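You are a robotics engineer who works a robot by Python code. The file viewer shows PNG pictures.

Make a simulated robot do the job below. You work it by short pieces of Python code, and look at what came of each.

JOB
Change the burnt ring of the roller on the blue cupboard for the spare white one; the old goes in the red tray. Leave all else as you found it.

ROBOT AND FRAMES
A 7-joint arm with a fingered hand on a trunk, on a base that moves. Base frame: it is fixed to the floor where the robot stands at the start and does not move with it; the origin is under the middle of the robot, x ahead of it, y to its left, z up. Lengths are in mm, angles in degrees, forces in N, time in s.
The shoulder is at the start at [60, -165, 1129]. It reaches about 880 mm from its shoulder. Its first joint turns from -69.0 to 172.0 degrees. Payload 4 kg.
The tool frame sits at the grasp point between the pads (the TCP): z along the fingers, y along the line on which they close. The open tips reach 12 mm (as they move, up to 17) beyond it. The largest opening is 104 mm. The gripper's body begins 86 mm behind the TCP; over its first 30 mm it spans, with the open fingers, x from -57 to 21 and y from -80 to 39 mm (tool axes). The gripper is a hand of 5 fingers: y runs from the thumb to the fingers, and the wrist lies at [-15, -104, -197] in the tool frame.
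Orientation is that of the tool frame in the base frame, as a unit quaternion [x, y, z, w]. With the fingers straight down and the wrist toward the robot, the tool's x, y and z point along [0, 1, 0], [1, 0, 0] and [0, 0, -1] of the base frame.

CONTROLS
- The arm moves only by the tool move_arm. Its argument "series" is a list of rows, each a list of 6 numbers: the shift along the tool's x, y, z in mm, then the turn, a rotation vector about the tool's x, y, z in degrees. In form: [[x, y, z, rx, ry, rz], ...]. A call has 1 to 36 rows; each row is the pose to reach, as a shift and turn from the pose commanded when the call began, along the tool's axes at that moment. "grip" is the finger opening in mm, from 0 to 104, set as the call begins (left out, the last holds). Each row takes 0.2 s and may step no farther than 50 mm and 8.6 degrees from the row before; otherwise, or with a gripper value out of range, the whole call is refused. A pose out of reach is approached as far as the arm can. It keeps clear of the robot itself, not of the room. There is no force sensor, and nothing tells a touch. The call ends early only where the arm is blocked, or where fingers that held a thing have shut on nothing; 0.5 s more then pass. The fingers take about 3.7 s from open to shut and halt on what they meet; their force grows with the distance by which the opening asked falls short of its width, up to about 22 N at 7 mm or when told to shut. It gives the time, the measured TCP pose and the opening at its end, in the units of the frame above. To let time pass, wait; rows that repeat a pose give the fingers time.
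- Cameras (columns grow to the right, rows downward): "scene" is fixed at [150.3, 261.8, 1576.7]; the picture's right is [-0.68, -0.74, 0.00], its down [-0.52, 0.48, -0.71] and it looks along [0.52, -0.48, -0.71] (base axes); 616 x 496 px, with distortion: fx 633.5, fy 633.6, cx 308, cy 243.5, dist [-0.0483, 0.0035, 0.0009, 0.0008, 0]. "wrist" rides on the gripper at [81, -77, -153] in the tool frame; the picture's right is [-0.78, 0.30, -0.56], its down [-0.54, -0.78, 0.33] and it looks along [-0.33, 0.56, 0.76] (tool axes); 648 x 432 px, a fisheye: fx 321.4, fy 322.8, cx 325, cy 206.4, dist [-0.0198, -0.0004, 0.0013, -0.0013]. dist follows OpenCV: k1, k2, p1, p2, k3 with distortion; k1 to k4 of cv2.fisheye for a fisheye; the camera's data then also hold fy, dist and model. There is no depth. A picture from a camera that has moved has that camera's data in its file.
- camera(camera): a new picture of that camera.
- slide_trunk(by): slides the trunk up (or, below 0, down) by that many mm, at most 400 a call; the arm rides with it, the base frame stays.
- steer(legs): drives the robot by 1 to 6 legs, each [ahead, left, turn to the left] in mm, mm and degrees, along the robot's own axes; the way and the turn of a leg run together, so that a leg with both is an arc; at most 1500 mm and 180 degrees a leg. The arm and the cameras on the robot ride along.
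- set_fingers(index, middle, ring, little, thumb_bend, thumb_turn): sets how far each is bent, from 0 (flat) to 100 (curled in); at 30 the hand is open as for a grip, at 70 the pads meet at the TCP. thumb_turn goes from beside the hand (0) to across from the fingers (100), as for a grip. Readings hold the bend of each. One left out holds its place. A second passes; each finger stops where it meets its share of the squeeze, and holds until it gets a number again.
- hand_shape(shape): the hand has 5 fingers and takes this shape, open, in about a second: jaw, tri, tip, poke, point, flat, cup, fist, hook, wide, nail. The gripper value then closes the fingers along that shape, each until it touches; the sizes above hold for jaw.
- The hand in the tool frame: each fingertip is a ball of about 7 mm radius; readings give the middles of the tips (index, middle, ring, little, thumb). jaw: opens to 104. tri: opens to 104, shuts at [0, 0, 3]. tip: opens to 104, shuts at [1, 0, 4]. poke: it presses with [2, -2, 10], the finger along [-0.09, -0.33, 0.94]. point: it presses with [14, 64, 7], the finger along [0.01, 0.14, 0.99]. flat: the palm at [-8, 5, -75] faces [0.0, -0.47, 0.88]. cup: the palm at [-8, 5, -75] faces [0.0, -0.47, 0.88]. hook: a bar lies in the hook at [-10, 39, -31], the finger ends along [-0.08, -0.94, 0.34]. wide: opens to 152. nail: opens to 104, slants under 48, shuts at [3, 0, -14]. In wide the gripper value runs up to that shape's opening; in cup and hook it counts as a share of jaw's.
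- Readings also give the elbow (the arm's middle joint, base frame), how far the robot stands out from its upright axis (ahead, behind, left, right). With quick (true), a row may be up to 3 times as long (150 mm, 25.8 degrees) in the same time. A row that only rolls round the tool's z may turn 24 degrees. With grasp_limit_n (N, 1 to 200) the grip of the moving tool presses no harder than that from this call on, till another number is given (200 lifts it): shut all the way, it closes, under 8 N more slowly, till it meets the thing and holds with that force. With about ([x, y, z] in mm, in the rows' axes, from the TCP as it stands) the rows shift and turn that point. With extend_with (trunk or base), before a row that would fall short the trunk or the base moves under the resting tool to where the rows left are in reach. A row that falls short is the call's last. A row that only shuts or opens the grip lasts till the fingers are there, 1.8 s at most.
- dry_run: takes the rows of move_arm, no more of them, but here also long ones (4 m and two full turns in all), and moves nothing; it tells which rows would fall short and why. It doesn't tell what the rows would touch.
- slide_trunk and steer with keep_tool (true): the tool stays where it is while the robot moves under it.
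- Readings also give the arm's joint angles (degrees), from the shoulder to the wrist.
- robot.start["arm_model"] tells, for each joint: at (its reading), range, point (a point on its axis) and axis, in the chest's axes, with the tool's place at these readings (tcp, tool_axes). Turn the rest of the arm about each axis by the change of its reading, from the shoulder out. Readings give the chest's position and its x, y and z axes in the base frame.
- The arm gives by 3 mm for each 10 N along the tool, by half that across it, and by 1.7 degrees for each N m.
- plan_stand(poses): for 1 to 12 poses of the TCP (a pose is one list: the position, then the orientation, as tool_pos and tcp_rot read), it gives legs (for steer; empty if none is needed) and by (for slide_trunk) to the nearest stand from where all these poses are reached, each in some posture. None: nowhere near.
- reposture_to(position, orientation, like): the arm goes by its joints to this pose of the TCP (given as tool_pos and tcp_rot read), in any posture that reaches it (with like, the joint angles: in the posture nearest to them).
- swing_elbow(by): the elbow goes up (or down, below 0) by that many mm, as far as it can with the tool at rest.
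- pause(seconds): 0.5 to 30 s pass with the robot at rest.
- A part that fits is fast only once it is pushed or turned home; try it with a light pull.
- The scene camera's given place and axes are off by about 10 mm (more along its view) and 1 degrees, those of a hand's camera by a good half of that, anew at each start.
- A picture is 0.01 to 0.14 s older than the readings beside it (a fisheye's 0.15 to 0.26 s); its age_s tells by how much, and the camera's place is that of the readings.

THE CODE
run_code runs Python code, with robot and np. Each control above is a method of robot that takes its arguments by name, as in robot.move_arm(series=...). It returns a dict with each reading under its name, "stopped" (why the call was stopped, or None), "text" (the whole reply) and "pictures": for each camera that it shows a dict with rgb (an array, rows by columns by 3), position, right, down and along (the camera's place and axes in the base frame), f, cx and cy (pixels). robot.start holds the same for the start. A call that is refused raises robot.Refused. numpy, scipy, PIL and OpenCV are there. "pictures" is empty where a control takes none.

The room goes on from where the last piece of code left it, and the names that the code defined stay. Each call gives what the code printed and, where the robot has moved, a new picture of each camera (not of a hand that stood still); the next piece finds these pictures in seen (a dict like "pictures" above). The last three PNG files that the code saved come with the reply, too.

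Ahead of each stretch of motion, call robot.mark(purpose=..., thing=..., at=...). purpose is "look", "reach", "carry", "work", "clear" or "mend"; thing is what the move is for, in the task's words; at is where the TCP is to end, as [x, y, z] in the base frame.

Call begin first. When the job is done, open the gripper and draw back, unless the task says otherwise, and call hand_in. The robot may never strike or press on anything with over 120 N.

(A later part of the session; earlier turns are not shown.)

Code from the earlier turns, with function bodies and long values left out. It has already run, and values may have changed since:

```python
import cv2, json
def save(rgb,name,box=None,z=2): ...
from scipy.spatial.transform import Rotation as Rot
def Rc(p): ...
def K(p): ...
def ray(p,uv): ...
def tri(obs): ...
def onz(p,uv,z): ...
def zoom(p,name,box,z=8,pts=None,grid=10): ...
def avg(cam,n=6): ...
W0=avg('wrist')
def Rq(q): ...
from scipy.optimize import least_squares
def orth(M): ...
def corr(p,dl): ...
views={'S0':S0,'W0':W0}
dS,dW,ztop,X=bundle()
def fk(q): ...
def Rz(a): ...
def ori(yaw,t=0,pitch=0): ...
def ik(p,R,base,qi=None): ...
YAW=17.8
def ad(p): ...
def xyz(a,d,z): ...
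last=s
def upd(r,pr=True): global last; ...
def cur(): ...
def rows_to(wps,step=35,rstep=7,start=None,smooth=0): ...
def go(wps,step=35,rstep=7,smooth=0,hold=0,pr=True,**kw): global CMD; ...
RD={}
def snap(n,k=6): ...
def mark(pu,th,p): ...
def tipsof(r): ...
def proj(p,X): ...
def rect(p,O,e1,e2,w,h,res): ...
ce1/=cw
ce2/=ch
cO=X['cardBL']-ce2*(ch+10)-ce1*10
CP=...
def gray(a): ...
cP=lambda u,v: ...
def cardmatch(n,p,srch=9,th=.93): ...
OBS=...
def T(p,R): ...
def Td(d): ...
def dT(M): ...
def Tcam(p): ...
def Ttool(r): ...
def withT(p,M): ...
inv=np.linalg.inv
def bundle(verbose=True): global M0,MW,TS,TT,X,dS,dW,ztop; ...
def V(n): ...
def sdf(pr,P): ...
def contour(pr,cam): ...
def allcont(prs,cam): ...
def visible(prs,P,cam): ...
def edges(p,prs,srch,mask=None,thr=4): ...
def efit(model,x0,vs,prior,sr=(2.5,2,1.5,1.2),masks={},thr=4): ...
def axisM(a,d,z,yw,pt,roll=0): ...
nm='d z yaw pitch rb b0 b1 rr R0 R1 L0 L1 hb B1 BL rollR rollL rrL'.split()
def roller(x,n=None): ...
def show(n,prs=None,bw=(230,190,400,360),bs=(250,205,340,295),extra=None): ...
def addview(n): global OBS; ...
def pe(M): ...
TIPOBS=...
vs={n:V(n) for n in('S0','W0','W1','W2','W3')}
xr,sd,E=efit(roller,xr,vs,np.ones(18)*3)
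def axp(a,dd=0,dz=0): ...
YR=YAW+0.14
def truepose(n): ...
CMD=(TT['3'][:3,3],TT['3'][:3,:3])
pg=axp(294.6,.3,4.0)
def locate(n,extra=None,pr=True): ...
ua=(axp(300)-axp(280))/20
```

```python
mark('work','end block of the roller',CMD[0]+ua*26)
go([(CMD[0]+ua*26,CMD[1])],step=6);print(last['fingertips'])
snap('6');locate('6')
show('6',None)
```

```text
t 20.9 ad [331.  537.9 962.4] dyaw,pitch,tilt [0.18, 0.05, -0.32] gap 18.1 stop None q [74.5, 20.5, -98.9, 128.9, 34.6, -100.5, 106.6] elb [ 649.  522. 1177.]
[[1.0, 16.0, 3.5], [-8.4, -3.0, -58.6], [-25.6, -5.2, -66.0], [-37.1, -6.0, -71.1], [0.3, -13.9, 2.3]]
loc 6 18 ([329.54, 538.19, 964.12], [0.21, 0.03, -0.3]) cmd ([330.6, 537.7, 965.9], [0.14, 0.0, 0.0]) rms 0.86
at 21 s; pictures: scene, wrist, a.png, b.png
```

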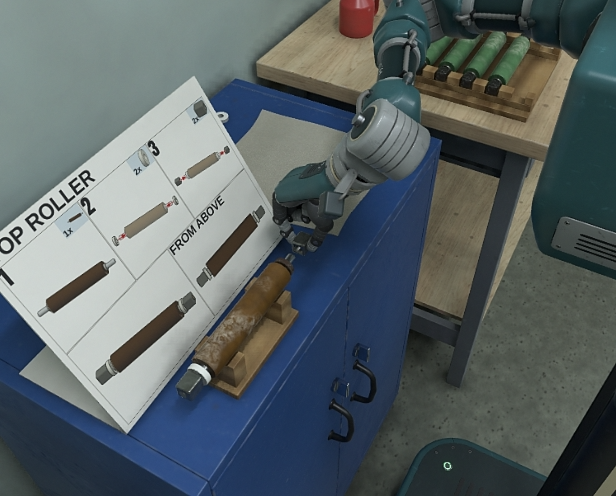

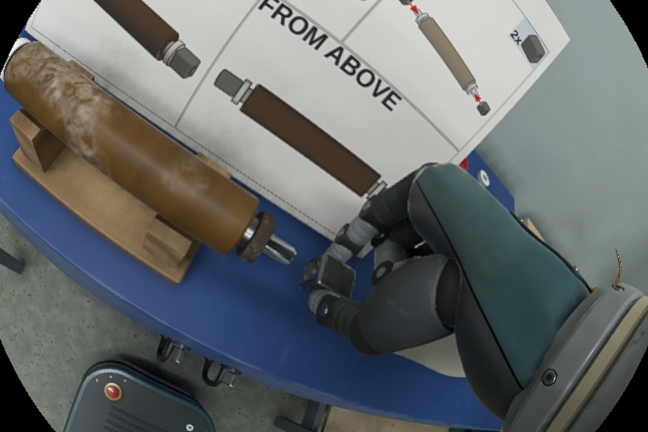

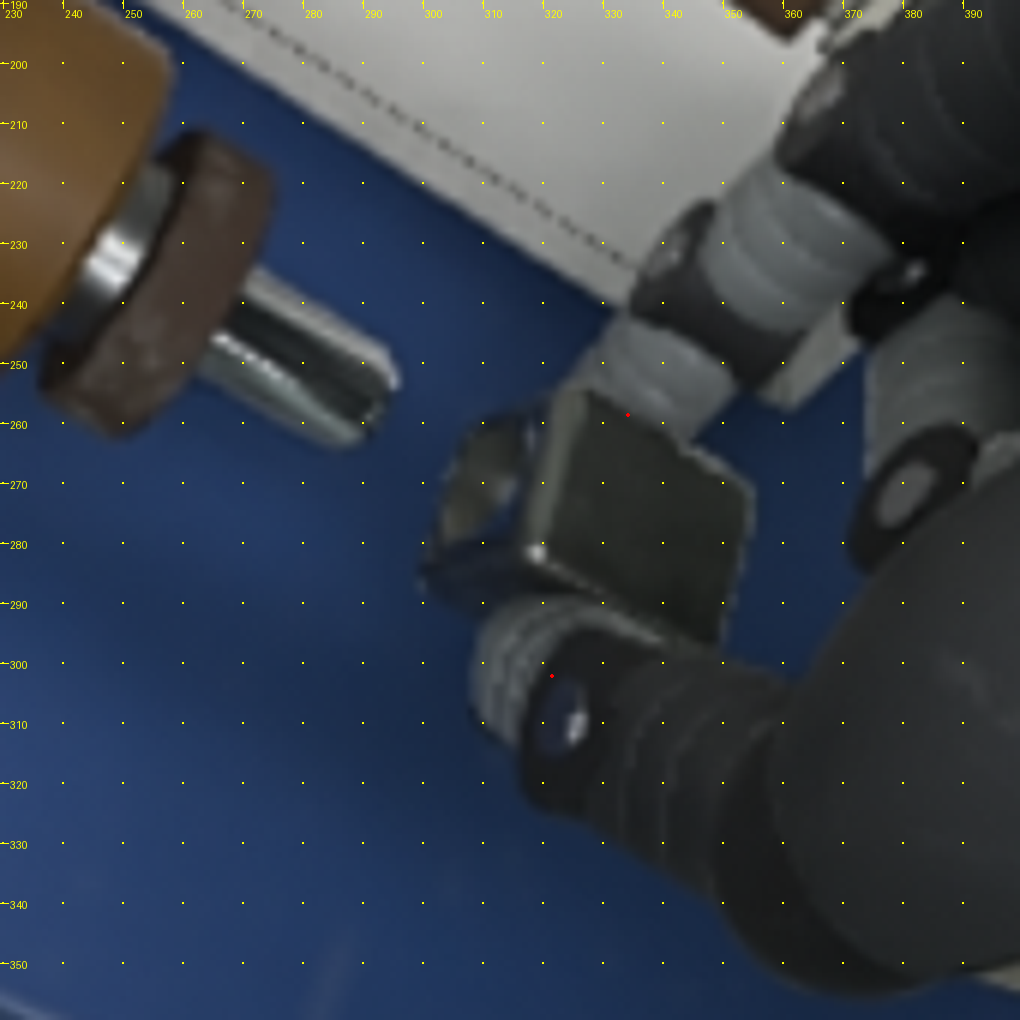

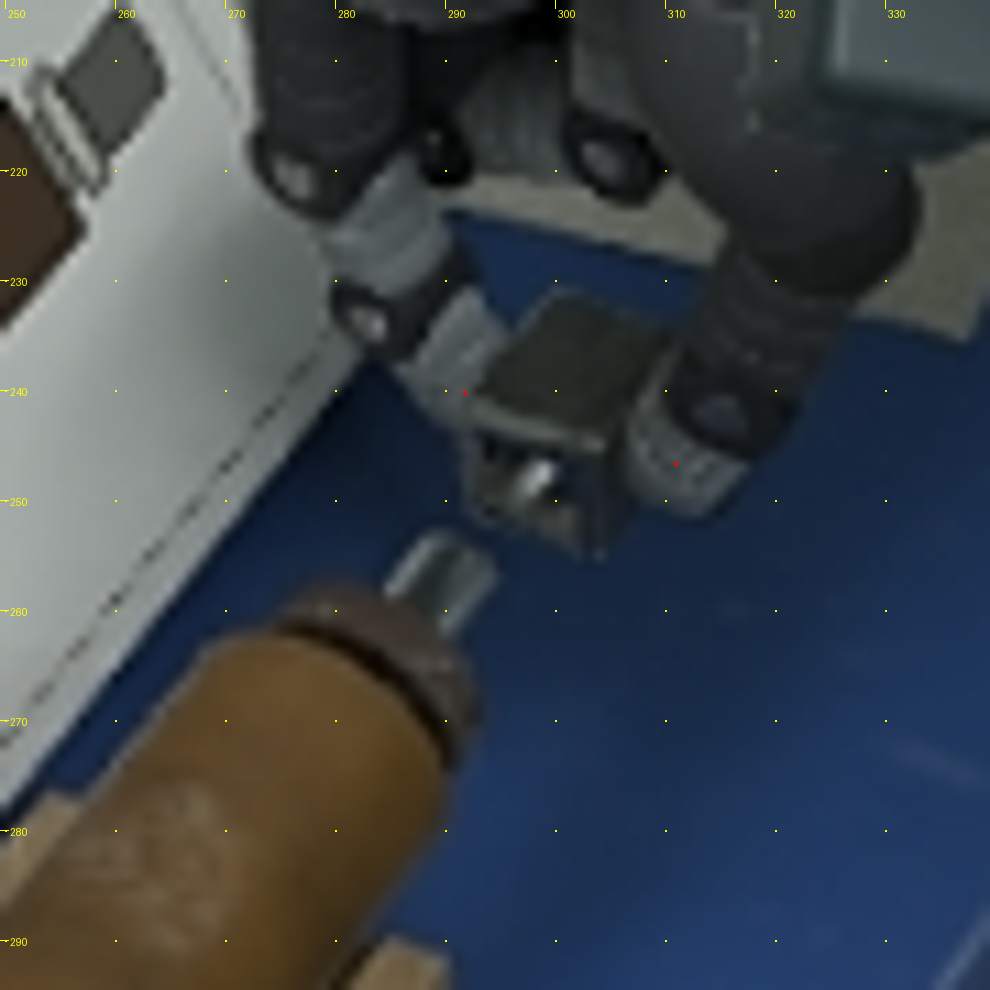

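```python
pb=xyz(470,620,918.5)
mark('carry','end block of the roller',pb)
go([(xyz(380,550,968),CMD[1],30),(xyz(462,614,952),CMD[1],30),(xyz(470,620,930),CMD[1],14),(pb,CMD[1],5)],smooth=1);print(last['fingertips'])
snap('7');locate('7')
show('7',None,bs=(260,140,350,230))
```

```text
t 23.5 ad [470.7 619.6 916.2] dyaw,pitch,tilt [0.18, 0.17, -0.55] gap 18.1 stop None q [74.4, 46.6, -102.7, 123.6, 29.1, -74.2, 90.4] elb [ 781.  447. 1198.]
[[1.4, 15.1, 2.6], [-8.4, -3.0, -58.6], [-25.6, -5.2, -66.0], [-37.1, -6.0, -71.1], [1.0, -14.3, 2.1]]
loc 7 3 ([466.96, 619.78, 919.71], [0.13, 0.13, -0.43]) cmd ([470.0, 620.0, 918.5], [0.14, 0.0, 0.0]) rms 2.44
at 24 s; pictures: scene, wrist, a.png, b.png
```

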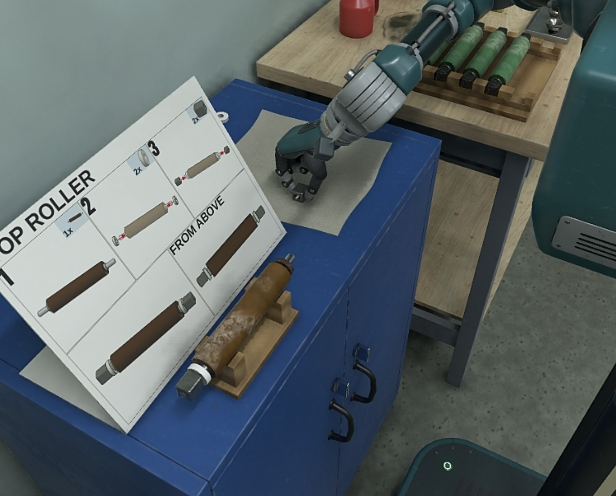

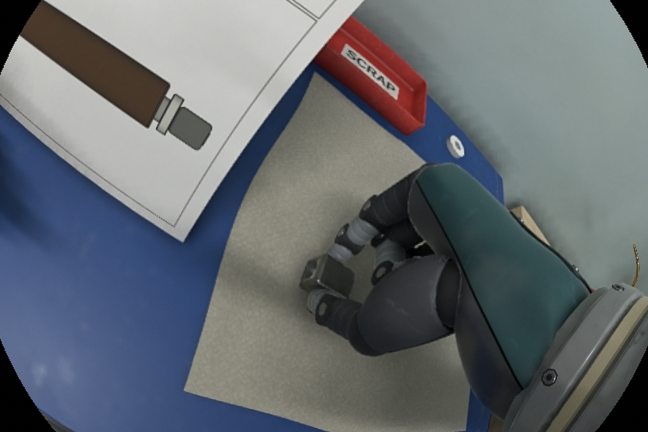

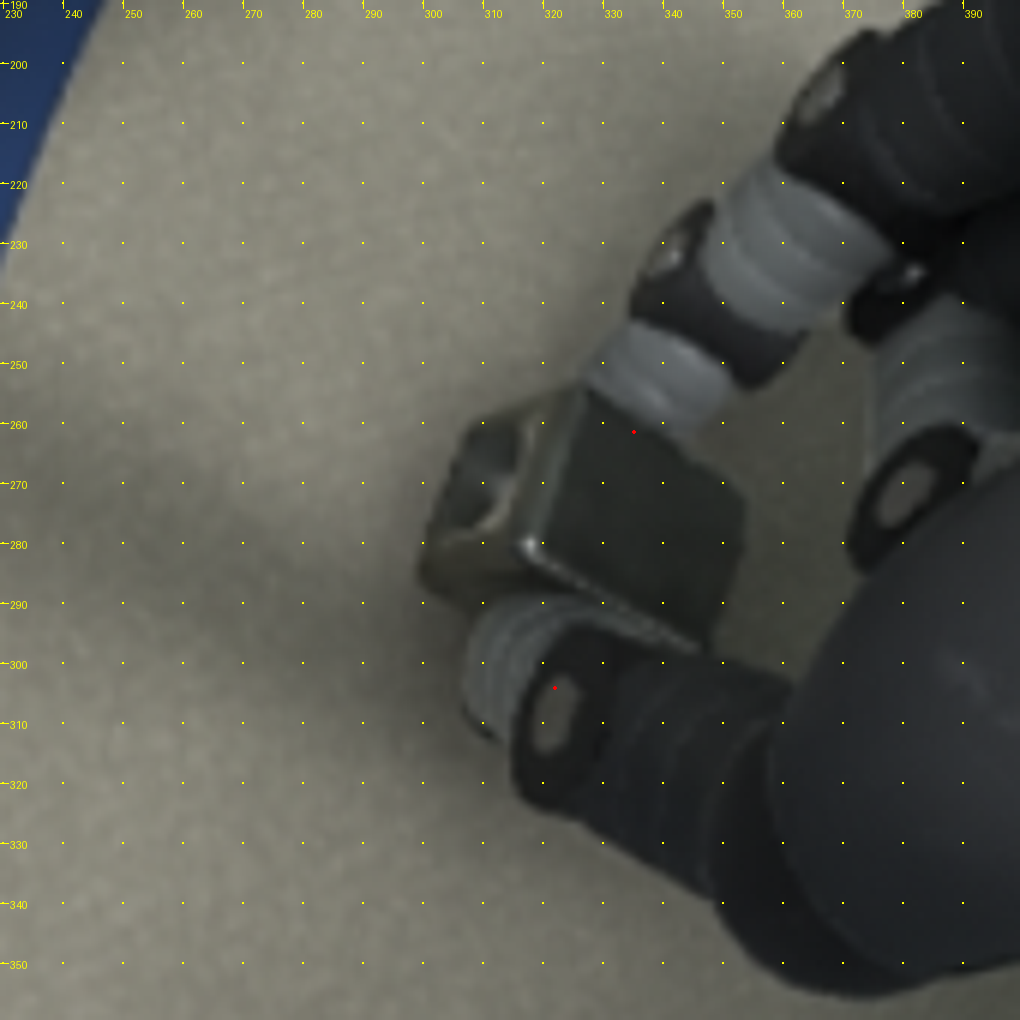

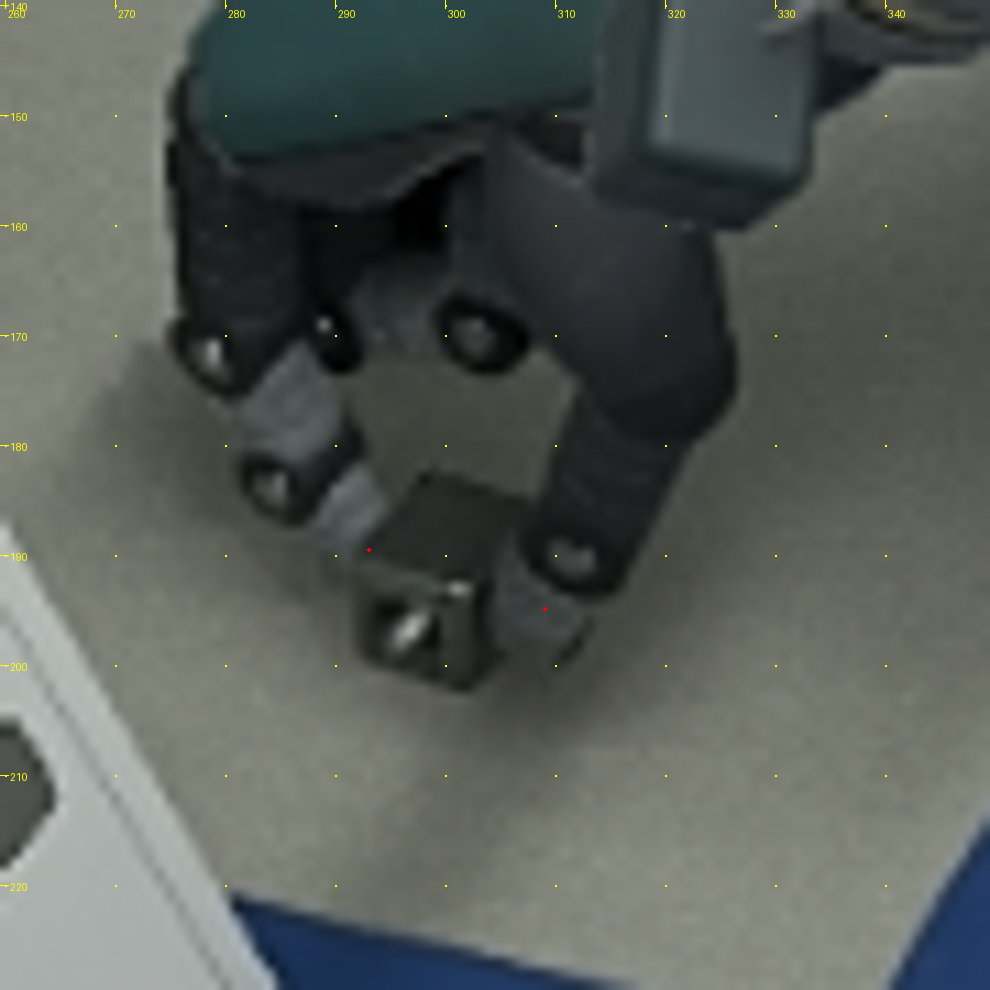

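```python
TT.pop('7',None);CMD7=CMD
mark('clear','end block of the roller',pb)
go([CMD],grip=42);print(last['fingertips'])
snap('8');print(pe(truepose('7')),pe(truepose('8')))
zoom(views['W8'],'a.png',(230,190,400,360),6)
zoom(views['W8'],'b.png',(300,0,540,220),5,proj(V('W8'),[X[k] for k in('spare','cupFR','table')]))
zoom(views['W8'],'c.png',(150,210,260,410),6,proj(V('W8'),[X[k] for k in('cardBR','clothNL')]))
```

```text
t 25.2 ad [470.7 619.4 916.5] dyaw,pitch,tilt [0.18, 0.08, -0.48] gap 42.1 stop None q [74.5, 46.6, -102.6, 123.6, 29.1, -74.2, 90.4] elb [ 785.  445. 1198.]
[[-0.3, 27.2, 4.4], [-8.9, -3.9, -48.3], [-24.9, -6.9, -56.7], [-37.4, -8.2, -62.3], [-0.2, -28.6, 3.7]]
([468.65, 619.22, 917.74], [0.04, 0.12, -0.4]) ([468.64, 618.97, 918.0], [0.03, 0.13, -0.38])
at 25 s; pictures: scene, wrist, a.png, b.png, c.png
```

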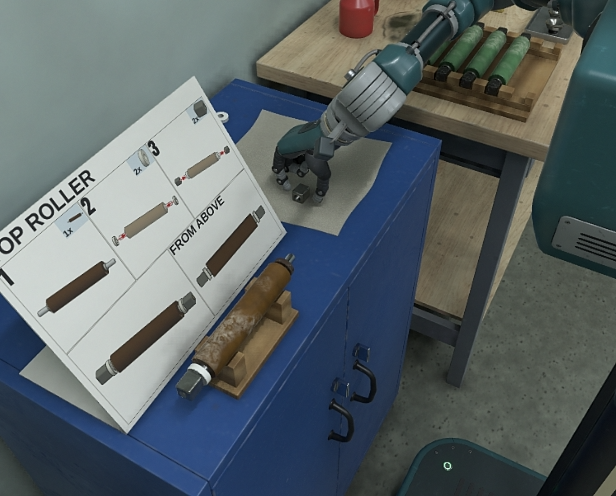

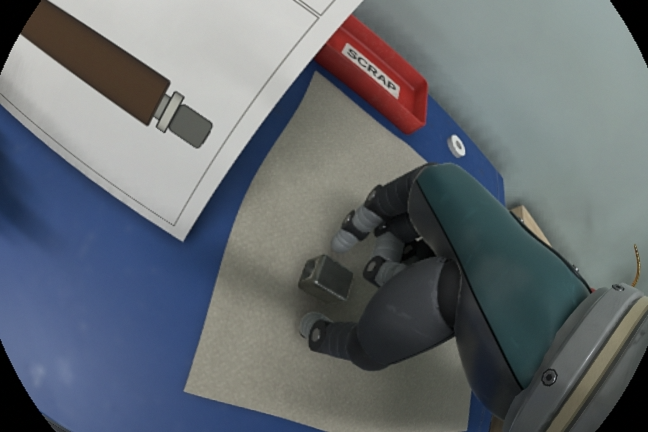

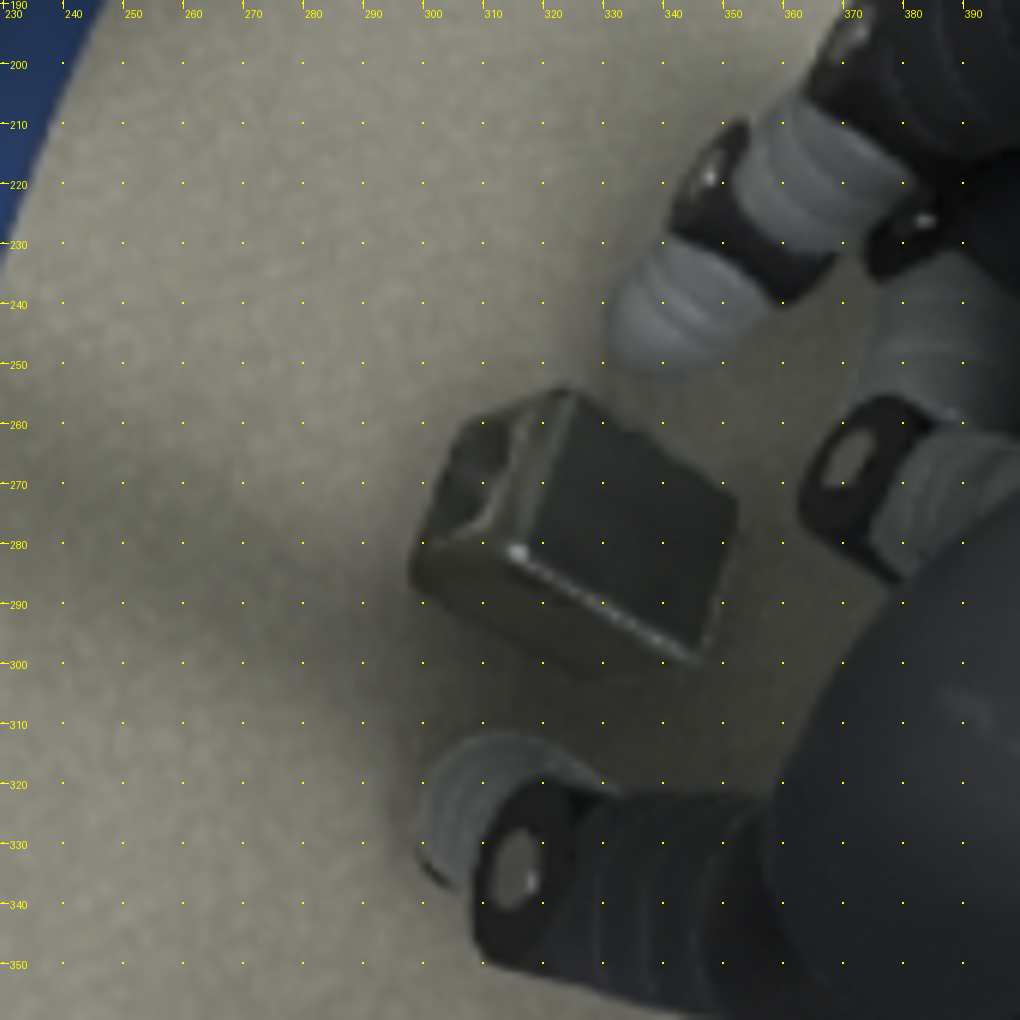

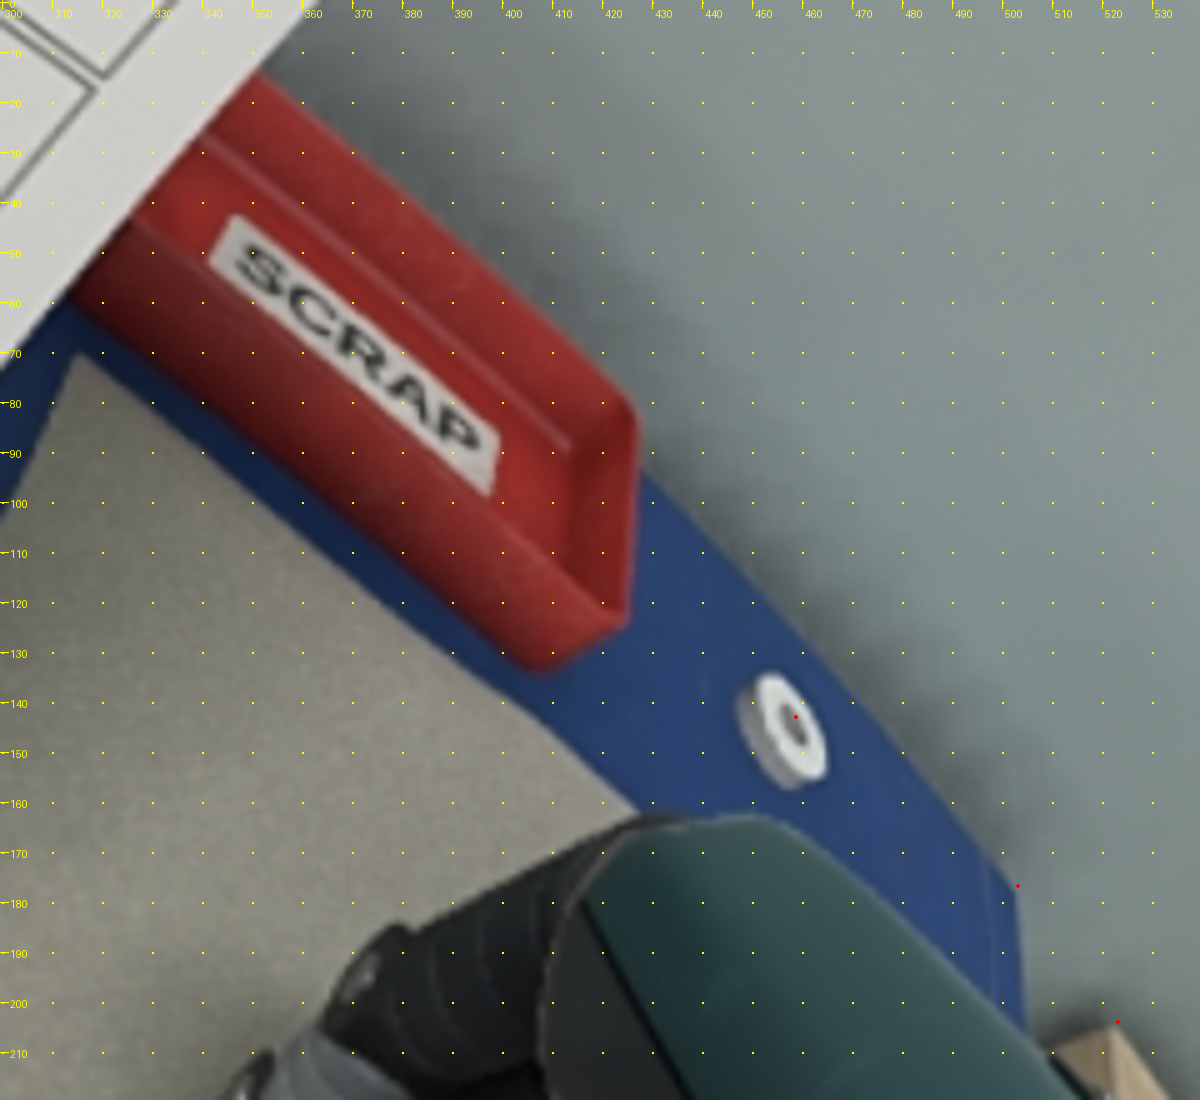

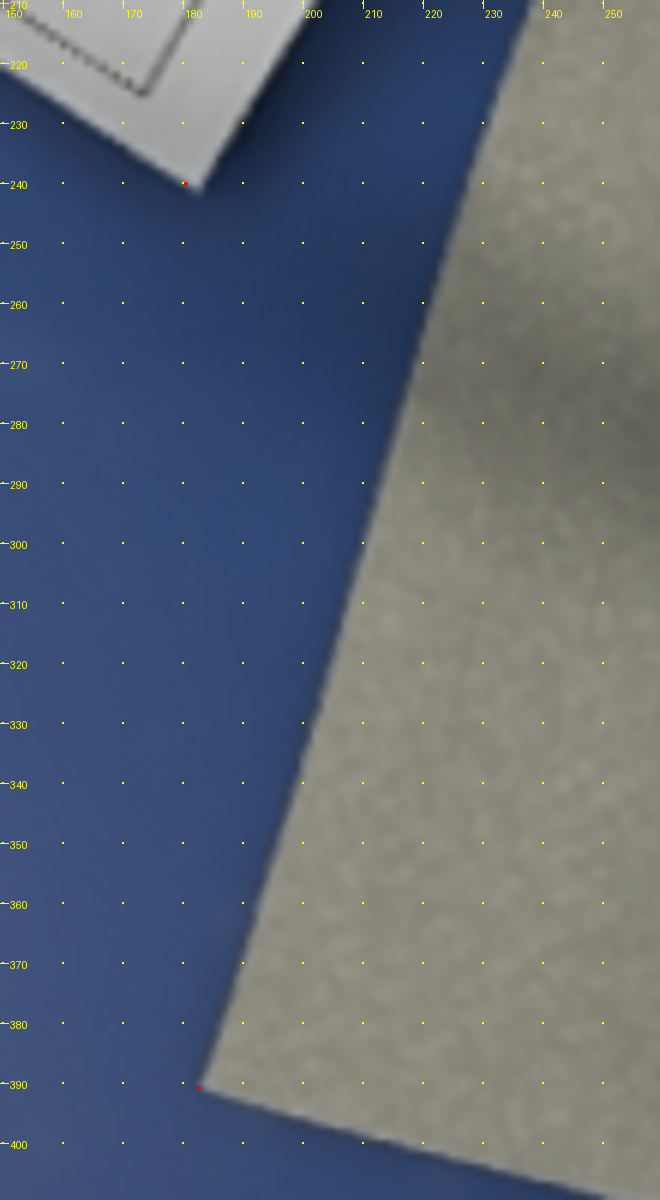

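```python
for n in('5','7'): globals()['keep'+n]=(views.pop('W'+n),views.pop('S'+n))
addview('4');addview('6')
OBS+=[(k,'W8',uv,.6) for k,uv in {'cardBR':(183,241.8),'clothNL':(182.6,391),'spare':(458,144.4),'cupFR':(502.8,178),'table':(522.3,204.5),'trayNR':(425,125),'trayFoot':(408,134.5),'clothFL':(315,69.5),'trayFR':(427.7,80.5),'cardIn':(173.7,225.5),'cardMid':(318.6,17.5)}.items()]
OBS+=[('trayNR','W0',(383.5,114),1),('trayFoot','W0',(374,120),1),('cardIn','W0',(310.2,190.7),.6),('cardIn','S0',(282,232),.6),('cardIn','W1',(332,270.7),.6),('cardIn','W2',(327.3,269.4),.6),('cardMid','W0',(356.3,117.3),.6)]
TIPOBS+=[('8',0,'W',(340.5,241.7),1.5),('8',4,'W',(313,325.3),2)]
bundle()
for k in('spare','trayNR','trayFoot','cupFR','clothNL','cardBR','cardTR','table'): print(k,ad(X[k]))
zr=X['trayNR'][2]
for nmm,uv,z in [('trayFR',(427.7,80.5),zr),('trayFL',(351,14),zr),('trayNL',(326,43),zr),('label',(372,71),ztop+2),('clothFL',(315,69.5),ztop)]: print(nmm,ad(onz(V('W8'),uv,z)))
vs={n:V(n) for n in('S0','W0','W1','W2','W3')}
xr,sd,E=efit(roller,xr,vs,np.ones(18)*3)
print({k:(round(v,2),round(e,2)) for k,v,e in zip(nm,xr.tolist(),sd.tolist())})
```

```text
matches 21
matches 18
0 tool [0.09, 0.6, -0.12, -0.09, 0.03, -0.01] cam [0.1, 0.41, -0.59, -0.13, 0.05, 0.05]
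1 tool [-0.02, -0.69, 0.75, 0.09, 0.09, 0.09] cam [-0.26, -0.63, 0.29, -0.01, -0.05, 0.05]
2 tool [-2.17, -0.04, 0.26, -0.05, -0.16, -0.01] cam [0.87, 0.26, 0.42, -0.03, 0.04, -0.01]
3 tool [-0.45, 0.5, 0.44, 0.09, -0.03, -0.01] cam [-0.31, 0.15, 0.6, -0.1, -0.0, -0.03]
4 tool [1.22, -0.93, 0.06, -0.03, -0.04, -0.04] cam [0.3, 0.35, -1.09, 0.05, 0.02, 0.01]
6 tool [0.39, 0.5, -0.63, -0.04, 0.05, -0.07] cam [-0.99, -0.97, -0.42, 0.2, -0.07, -0.01]
8 tool [0.6, -0.01, -1.03, 0.02, 0.02, 0.08] cam [0.5, 0.5, 0.68, -0.0, 0.06, -0.07]
dS [-2.04, -6.69, 0.99, -0.42, 0.05, 0.61] dW [-3.13, -7.23, 0.64, 0.33, 0.15, -0.04] top 900.0 sd [2.09, 2.13, 2.33, 0.15, 0.14, 0.19, 0.61, 0.72, 1.56, 0.14, 0.13, 0.19, 1.7]
[('tip', '0', 0, 'W', [0.4, -0.0]), ('tip', '0', 1, 'W', [-0.3, -1.5]), ('tip', '0', 2, 'W', [0.2, 0.3]), ('tip', '0', 4, 'W', [-0.0, 0.8]), ('tip', '0', 0, 'S', [0.6, 0.8]), ('tip', '0', 1, 'S', [-0.7, 0.2]), ('tip', '0', 2, 'S', [0.2, 0.1]), ('tip', '0', 4, 'S', [-0.9, -0.1]), ('tip', '2', 0, 'W', [0.1, -0.7]), ('tip', '2', 4, 'W', [0.3, 1.0]), ('tip', '2', 0, 'S', [0.2, -0.3]), ('tip', '2', 4, 'S', [-0.4, -0.9]), ('tip', '3', 0, 'W', [0.4, -0.9]), ('tip', '3', 4, 'W', [-0.7, 0.2]), ('tip', '3', 0, 'S', [0.5, 0.0]), ('tip', '3', 4, 'S', [0.4, -0.1]), ('tip', '8', 0, 'W', [-0.9, 1.0]), ('tip', '8', 4, 'W', [-0.1, -1.1])]
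spare [593.8 864.7 908. ]
trayNR [515.4 805.7 925.9]
trayFoot [514.2 806.  903. ]
cupFR [731.8 924.3 899.9]
clothNL [420.6 527.8 901.1]
cardBR [387.2 598.1 904.3]
cardTR [ 384.6  733.3 1138.4]
table [807.  921.3 900.4]
trayFR [512.  892.  925.9]
trayFL [393.4 884.4 925.9]
trayNL [391.6 797.5 925.9]
label [451.4 856.5 902. ]
clothFL [400.  791.7 900. ]
{'d': (538.38, 0.08), 'z': (959.28, 0.18), 'yaw': (-0.08, 0.03), 'pitch': (0.11, 0.06), 'rb': (18.14, 0.02), 'b0': (96.35, 0.09), 'b1': (269.29, 0.07), 'rr': (13.98, 0.05), 'R0': (275.66, 0.06), 'R1': (283.79, 0.12), 'L0': (85.75, 0.06), 'L1': (93.63, 0.06), 'hb': (10.13, 0.04), 'B1': (308.05, 0.14), 'BL': (60.6, 0.09), 'rollR': (-0.57, 0.72), 'rollL': (-0.4, 0.62), 'rrL': (14.41, 0.05)}
at 25 s; pictures: none, as the robot has not moved
```

```python
for n in '3468': print(n,pe(TT[n]))
print('bench edge',[ad(onz(V('S0'),u,900)).round() for u in[(256,61.5),(430,111),(548,146),(600,162)]])
def axp(a,dd=0,dz=0): return xyz(a,538.38-0.001*(a-280)+dd,959.3+dz)
YR=YAW-0.05
def sim(rows,every=3):
    q=np.array(last['joint angles']);Cp=np.array(last['chest position']);CR=np.array(last['chest axes']).T
    a,B,_=fk(q);T0=T(a,B)
    for i,r in enumerate(rows):
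        Tg=T0@Td(np.array(r))
        def e(q):
            a,B,_=fk(q);return np.r_[a-Tg[:3,3],300*cv2.Rodrigues(B@Tg[:3,:3].T)[0].ravel()]
        for it in range(4):
            e0=e(q);J=np.array([(e(q+.01*np.eye(7)[k])-e0)/.01 for k in range(7)]).T;q=q-np.linalg.pinv(J)@e0
        if i%every==0 or i==len(rows)-1:
            pt=fk(q)[2]@CR.T+Cp;print(i,q.round(),'elb',ad(pt[3]).round(),'wr',ad(pt[5]).round())
CMD=(TT['8'][:3,3].copy(),TT['8'][:3,:3].copy())
OFF=np.array([.5,0,3.3])
R60=ori(YR,60)
wp=[(xyz(469,618,950),ori(YR,4),20),(xyz(400,560,985),ori(YR,38)),(xyz(335,539,970),R60),(axp(300)-R60@OFF,R60,20),(axp(280)-R60@OFF,R60,10)]
rows=rows_to(wp,smooth=1);sim(rows);print(robot.dry_run(series=rows)['text'])
```

```text
3 ([295.71, 536.08, 967.16], [0.03, -0.02, 0.2])
4 ([295.56, 537.1, 964.84], [0.05, 0.11, -0.43])
6 ([330.58, 538.37, 963.03], [0.25, 0.01, -0.27])
8 ([470.06, 619.35, 917.52], [0.1, 0.09, -0.46])
bench edge [array([807., 922., 900.]), array([808., 529., 900.]), array([807., 303., 900.]), array([805., 211., 900.])]
0 [  75.   48. -102.  125.   31.  -74.   90.] elb [ 788.  442. 1203.] wr [ 485.  513. 1128.]
3 [ 74.  55. -97. 131.  31. -63.  96.] elb [ 815.  412. 1206.] wr [ 510.  492. 1149.]
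6 [ 65.  60. -93. 136.  21. -49. 109.] elb [ 833.  377. 1187.] wr [ 528.  459. 1133.]
9 [ 46.  56. -86. 132.  -3. -35. 129.] elb [ 822.  357. 1127.] wr [ 516.  438. 1073.]
12 [ 40.  47. -84. 129. -10. -37. 133.] elb [ 786.  369. 1083.] wr [ 474.  433. 1048.]
14 [ 41.  44. -85. 128. -10. -39. 133.] elb [ 773.  377. 1075.] wr [ 459.  433. 1047.]
every row is in reach
fingertips at the last pose, as now bent (base frame): [[626.0, -93.0, 959.0], [611.0, -150.0, 977.0], [613.0, -166.0, 968.0], [615.0, -177.0, 960.0], [572.0, -112.0, 959.0]]
at 25 s; pictures: scene, wrist
```

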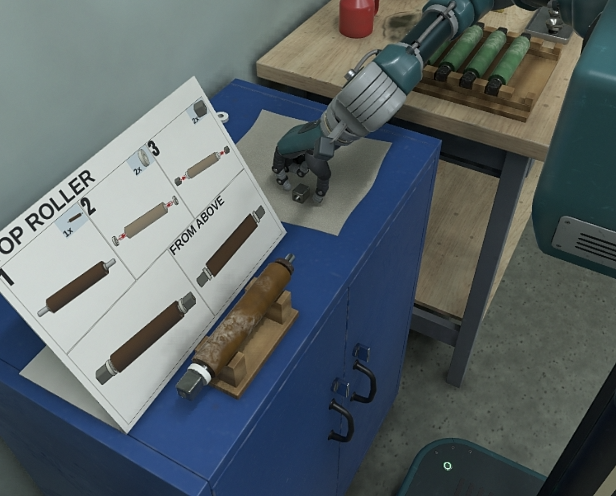

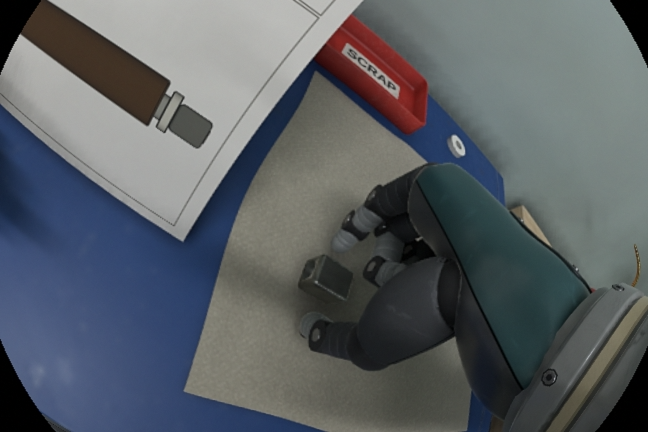

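```python
mark('reach','burnt ring',axp(280)-R60@OFF)
go(wp[:3]+[(axp(305)-R60@OFF,R60,20)],smooth=1);print(last['fingertips'])
snap('9');locate('9');print(pe(truepose('9')))
def rollerJ(x,n=None):
    p=roller(x);return p[:4]+[dict(kind='cyl',M=p[0]['M'],r=5.5,z0=0,z1=22,n=6)]
show('9',rollerJ(xr))
```

```text
t 28.3 ad [308.2 538.9 961.3] dyaw,pitch,tilt [0.06, 0.03, 59.96] gap 42.5 stop None q [39.2, 49.1, -83.2, 129.0, -9.4, -35.1, 132.0] elb [ 796.  362. 1089.]
[[-0.3, 27.2, 4.4], [-8.5, -3.7, -47.4], [-25.4, -7.1, -55.1], [-36.1, -8.6, -62.0], [-0.2, -28.6, 3.7]]
loc 9 18 ([311.83, 538.43, 963.63], [0.02, -0.03, 59.93]) cmd ([308.11, 538.35, 960.52], [-0.05, 0.0, 60.0]) rms 1.53
([307.6, 537.75, 961.88], [0.13, 0.03, 60.06])
at 28 s; pictures: scene, wrist, a.png, b.png
```

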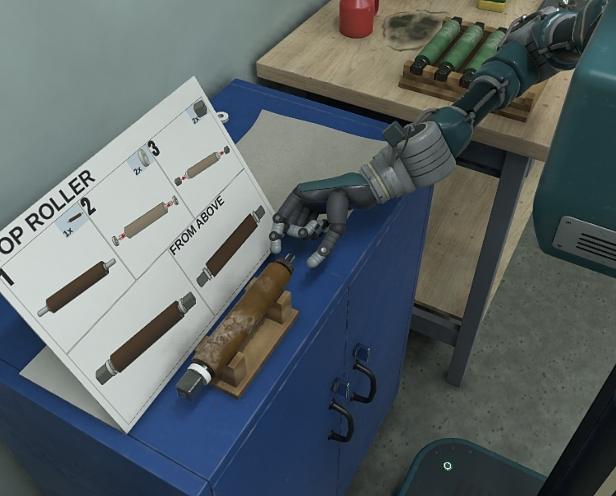

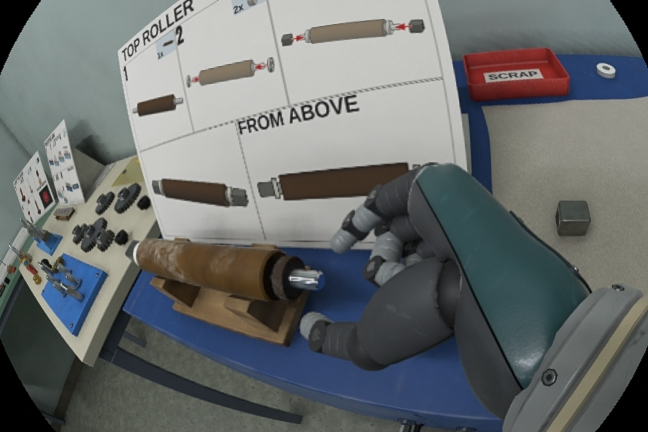

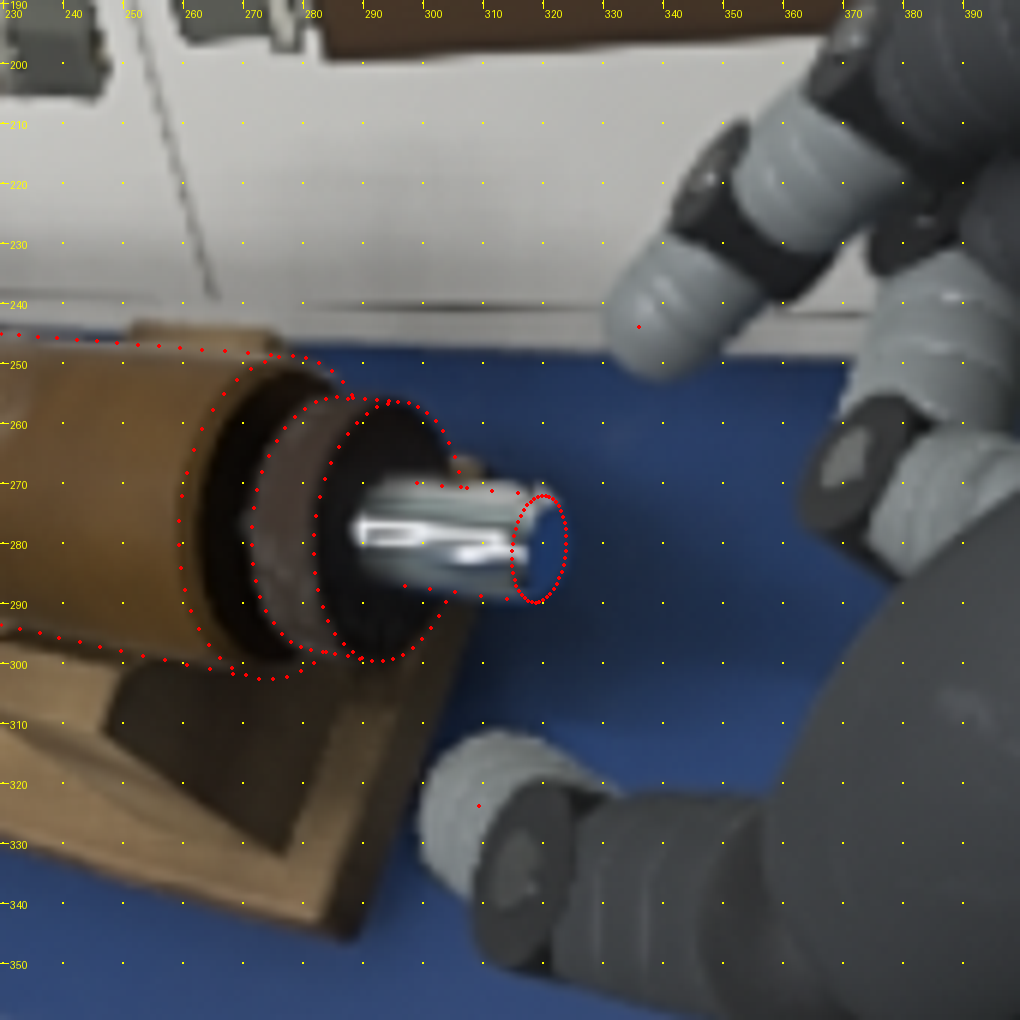

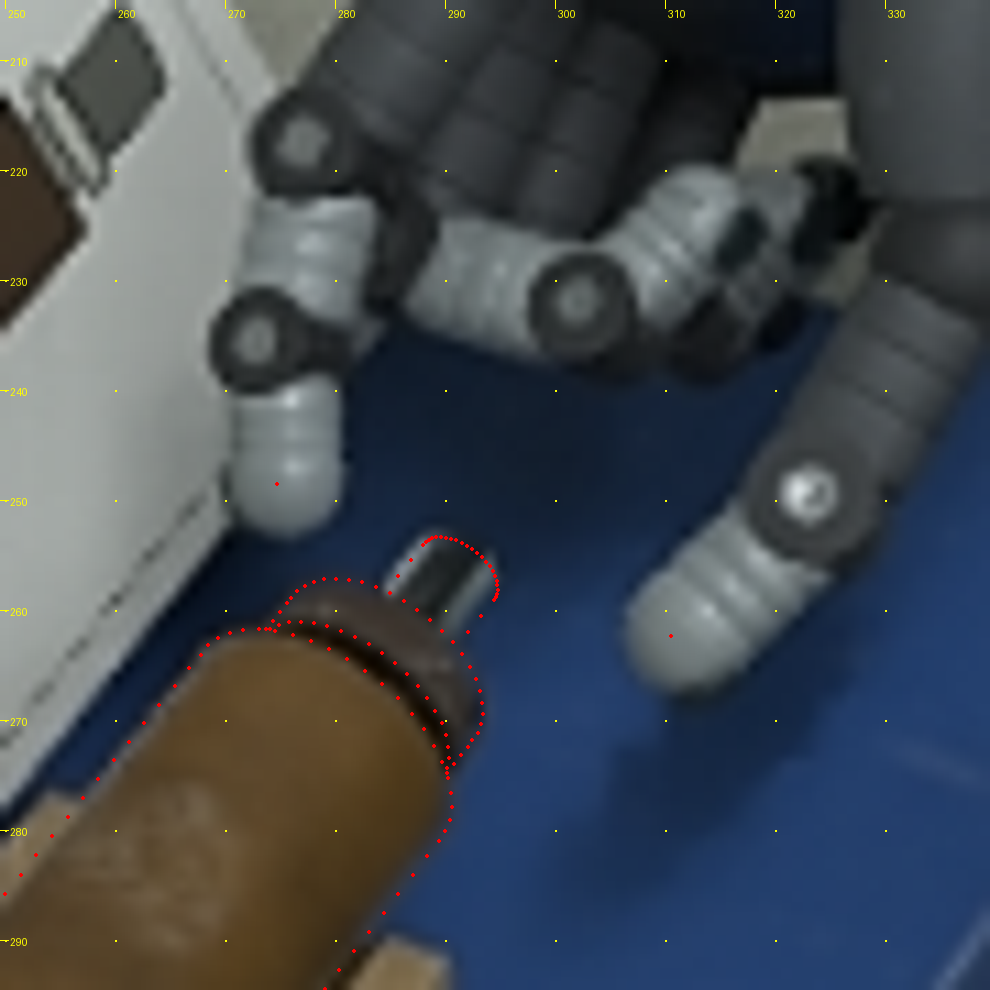

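```python
CUV={o[0]:o[2] for o in OBS if o[1]=='S0' and o[0][1].isdigit()}
def recard():
    global cO,ce1,ce2,cn,CX
    P=np.array([X[k] for k in CUV if k in X]);c=P.mean(0);cn=np.linalg.svd(P-c)[2][2]
    print('plane rms',((P-c)@cn).std().round(2))
    ce1=ce1-cn*(cn@ce1);ce1/=np.linalg.norm(ce1);e=np.cross(cn,ce1);ce2=e*np.sign(e@ce2)
    CX={}
    for k,uv in CUV.items():
        o,d=ray(V('S0'),uv);CX[k]=o+d*((c-o)@cn)/(d@cn)
def cardmatch(n,p,srch=10,th=.92):
    out=[];Sv=V('S0')
    for i,(u,v) in enumerate(CP):
        k='c%d'%i;h=15 if 40<u<625 and 40<v<450 else 11;H=h+srch+4;O=CX[k]-.6*H*(ce1+ce2);w=.6*(2*H+1)+.01
        im=rect(p,O,ce1,ce2,w,w,.6)
        if im[srch:-srch,srch:-srch].sum(2).min()==0: continue
        c=cv2.matchTemplate(gray(im)[4:-4,4:-4],gray(rect(Sv,O,ce1,ce2,w,w,.6))[H-h:H+h+1,H-h:H+h+1],cv2.TM_CCOEFF_NORMED)
        y,x=np.unravel_index(c.argmax(),c.shape)
        if c.max()<th or min(x,y)==0 or max(x,y)==2*srch: continue
        g=np.array([c[y,x+1]-c[y,x-1],c[y+1,x]-c[y-1,x]])/2
        hxy=(c[y+1,x+1]+c[y-1,x-1]-c[y+1,x-1]-c[y-1,x+1])/4
        Hs=np.array([[c[y,x+1]+c[y,x-1]-2*c[y,x],hxy],[hxy,c[y+1,x]+c[y-1,x]-2*c[y,x]]])
        dd=np.clip(-np.linalg.solve(Hs,g),-1,1)
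        out.append((k,n,proj(p,CX[k]+.6*(x-srch+dd[0])*ce1+.6*(y-srch+dd[1])*ce2)[0],.25 if h==15 else .5))
    return out
recard()
for n in '0123469': addview(n)
TIPOBS+=[('9',0,'W',(340.2,242.7),1.5),('9',4,'W',(313,324.7),2),('9',0,'S',(275.5,248.2),.7),('9',4,'S',(312.2,261.8),.7)]
bundle()
zoom(views['W9'],'a.png',(440,30,640,130),6,proj(V('W9'),[X[k] for k in('spare','trayNR','trayFoot')]))
zoom(views['W9'],'b.png',(110,220,340,360),5,proj(V('W9'),[X[k] for k in X if k[0]=='b']))
```

```text
plane rms 0.13
matches 30
matches 26
matches 26
matches 21
matches 21
matches 16
matches 25
0 tool [-0.15, 0.48, -0.05, -0.07, -0.02, 0.0] cam [0.02, 0.61, -0.6, -0.16, 0.07, 0.03]
1 tool [0.12, -0.48, 1.05, 0.11, 0.12, 0.08] cam [-0.47, -0.69, 0.49, -0.01, -0.09, 0.06]
2 tool [-1.99, 0.15, 0.54, -0.04, -0.14, -0.02] cam [0.63, 0.19, 0.59, -0.03, 0.0, -0.01]
3 tool [-0.43, 0.5, 0.6, 0.11, -0.02, -0.0] cam [-0.44, 0.2, 0.63, -0.12, -0.03, -0.03]
4 tool [1.21, -0.93, 0.19, -0.01, -0.03, -0.03] cam [0.21, 0.43, -1.07, 0.04, -0.01, 0.02]
6 tool [0.44, 0.57, -0.54, -0.03, 0.06, -0.07] cam [-1.1, -0.97, -0.42, 0.19, -0.09, -0.0]
8 tool [0.67, 0.12, -0.98, 0.02, 0.02, 0.08] cam [0.4, 0.44, 0.68, -0.0, 0.04, -0.06]
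9 tool [0.93, -0.42, -0.66, -0.07, 0.03, -0.07] cam [0.14, -0.51, -0.47, 0.11, 0.09, -0.02]
dS [-2.36, -5.38, -0.36, -0.34, 0.06, 0.44] dW [-3.9, -8.65, -2.65, 0.24, 0.16, -0.23] top 902.7 sd [1.82, 1.96, 2.2, 0.13, 0.12, 0.14, 0.54, 0.45, 0.64, 0.1, 0.12, 0.15, 1.06]
[('tip', '0', 0, 'W', [1.3, 1.7]), ('tip', '0', 1, 'W', [0.3, 0.0]), ('tip', '0', 2, 'W', [0.5, 1.7]), ('tip', '0', 4, 'W', [1.6, -0.5]), ('tip', '0', 0, 'S', [1.1, 0.7]), ('tip', '0', 1, 'S', [-0.2, 0.2]), ('tip', '0', 2, 'S', [0.7, 0.2]), ('tip', '0', 4, 'S', [-0.6, -0.2]), ('tip', '2', 0, 'W', [1.0, 0.6]), ('tip', '2', 4, 'W', [1.7, 0.4]), ('tip', '2', 0, 'S', [0.3, -0.3]), ('tip', '2', 4, 'S', [-0.4, -0.7]), ('tip', '3', 0, 'W', [1.4, 0.2]), ('tip', '3', 4, 'W', [0.6, -0.0]), ('tip', '3', 0, 'S', [0.6, -0.1]), ('tip', '3', 4, 'S', [0.5, -0.1]), ('tip', '8', 0, 'W', [0.1, 2.1]), ('tip', '8', 4, 'W', [1.2, -1.4]), ('tip', '9', 0, 'W', [0.4, 1.1]), ('tip', '9', 4, 'W', [1.2, -0.8]), ('tip', '9', 0, 'S', [-0.4, -0.4]), ('tip', '9', 4, 'S', [-1.3, -0.1])]
at 28 s; pictures: a.png, b.png
```

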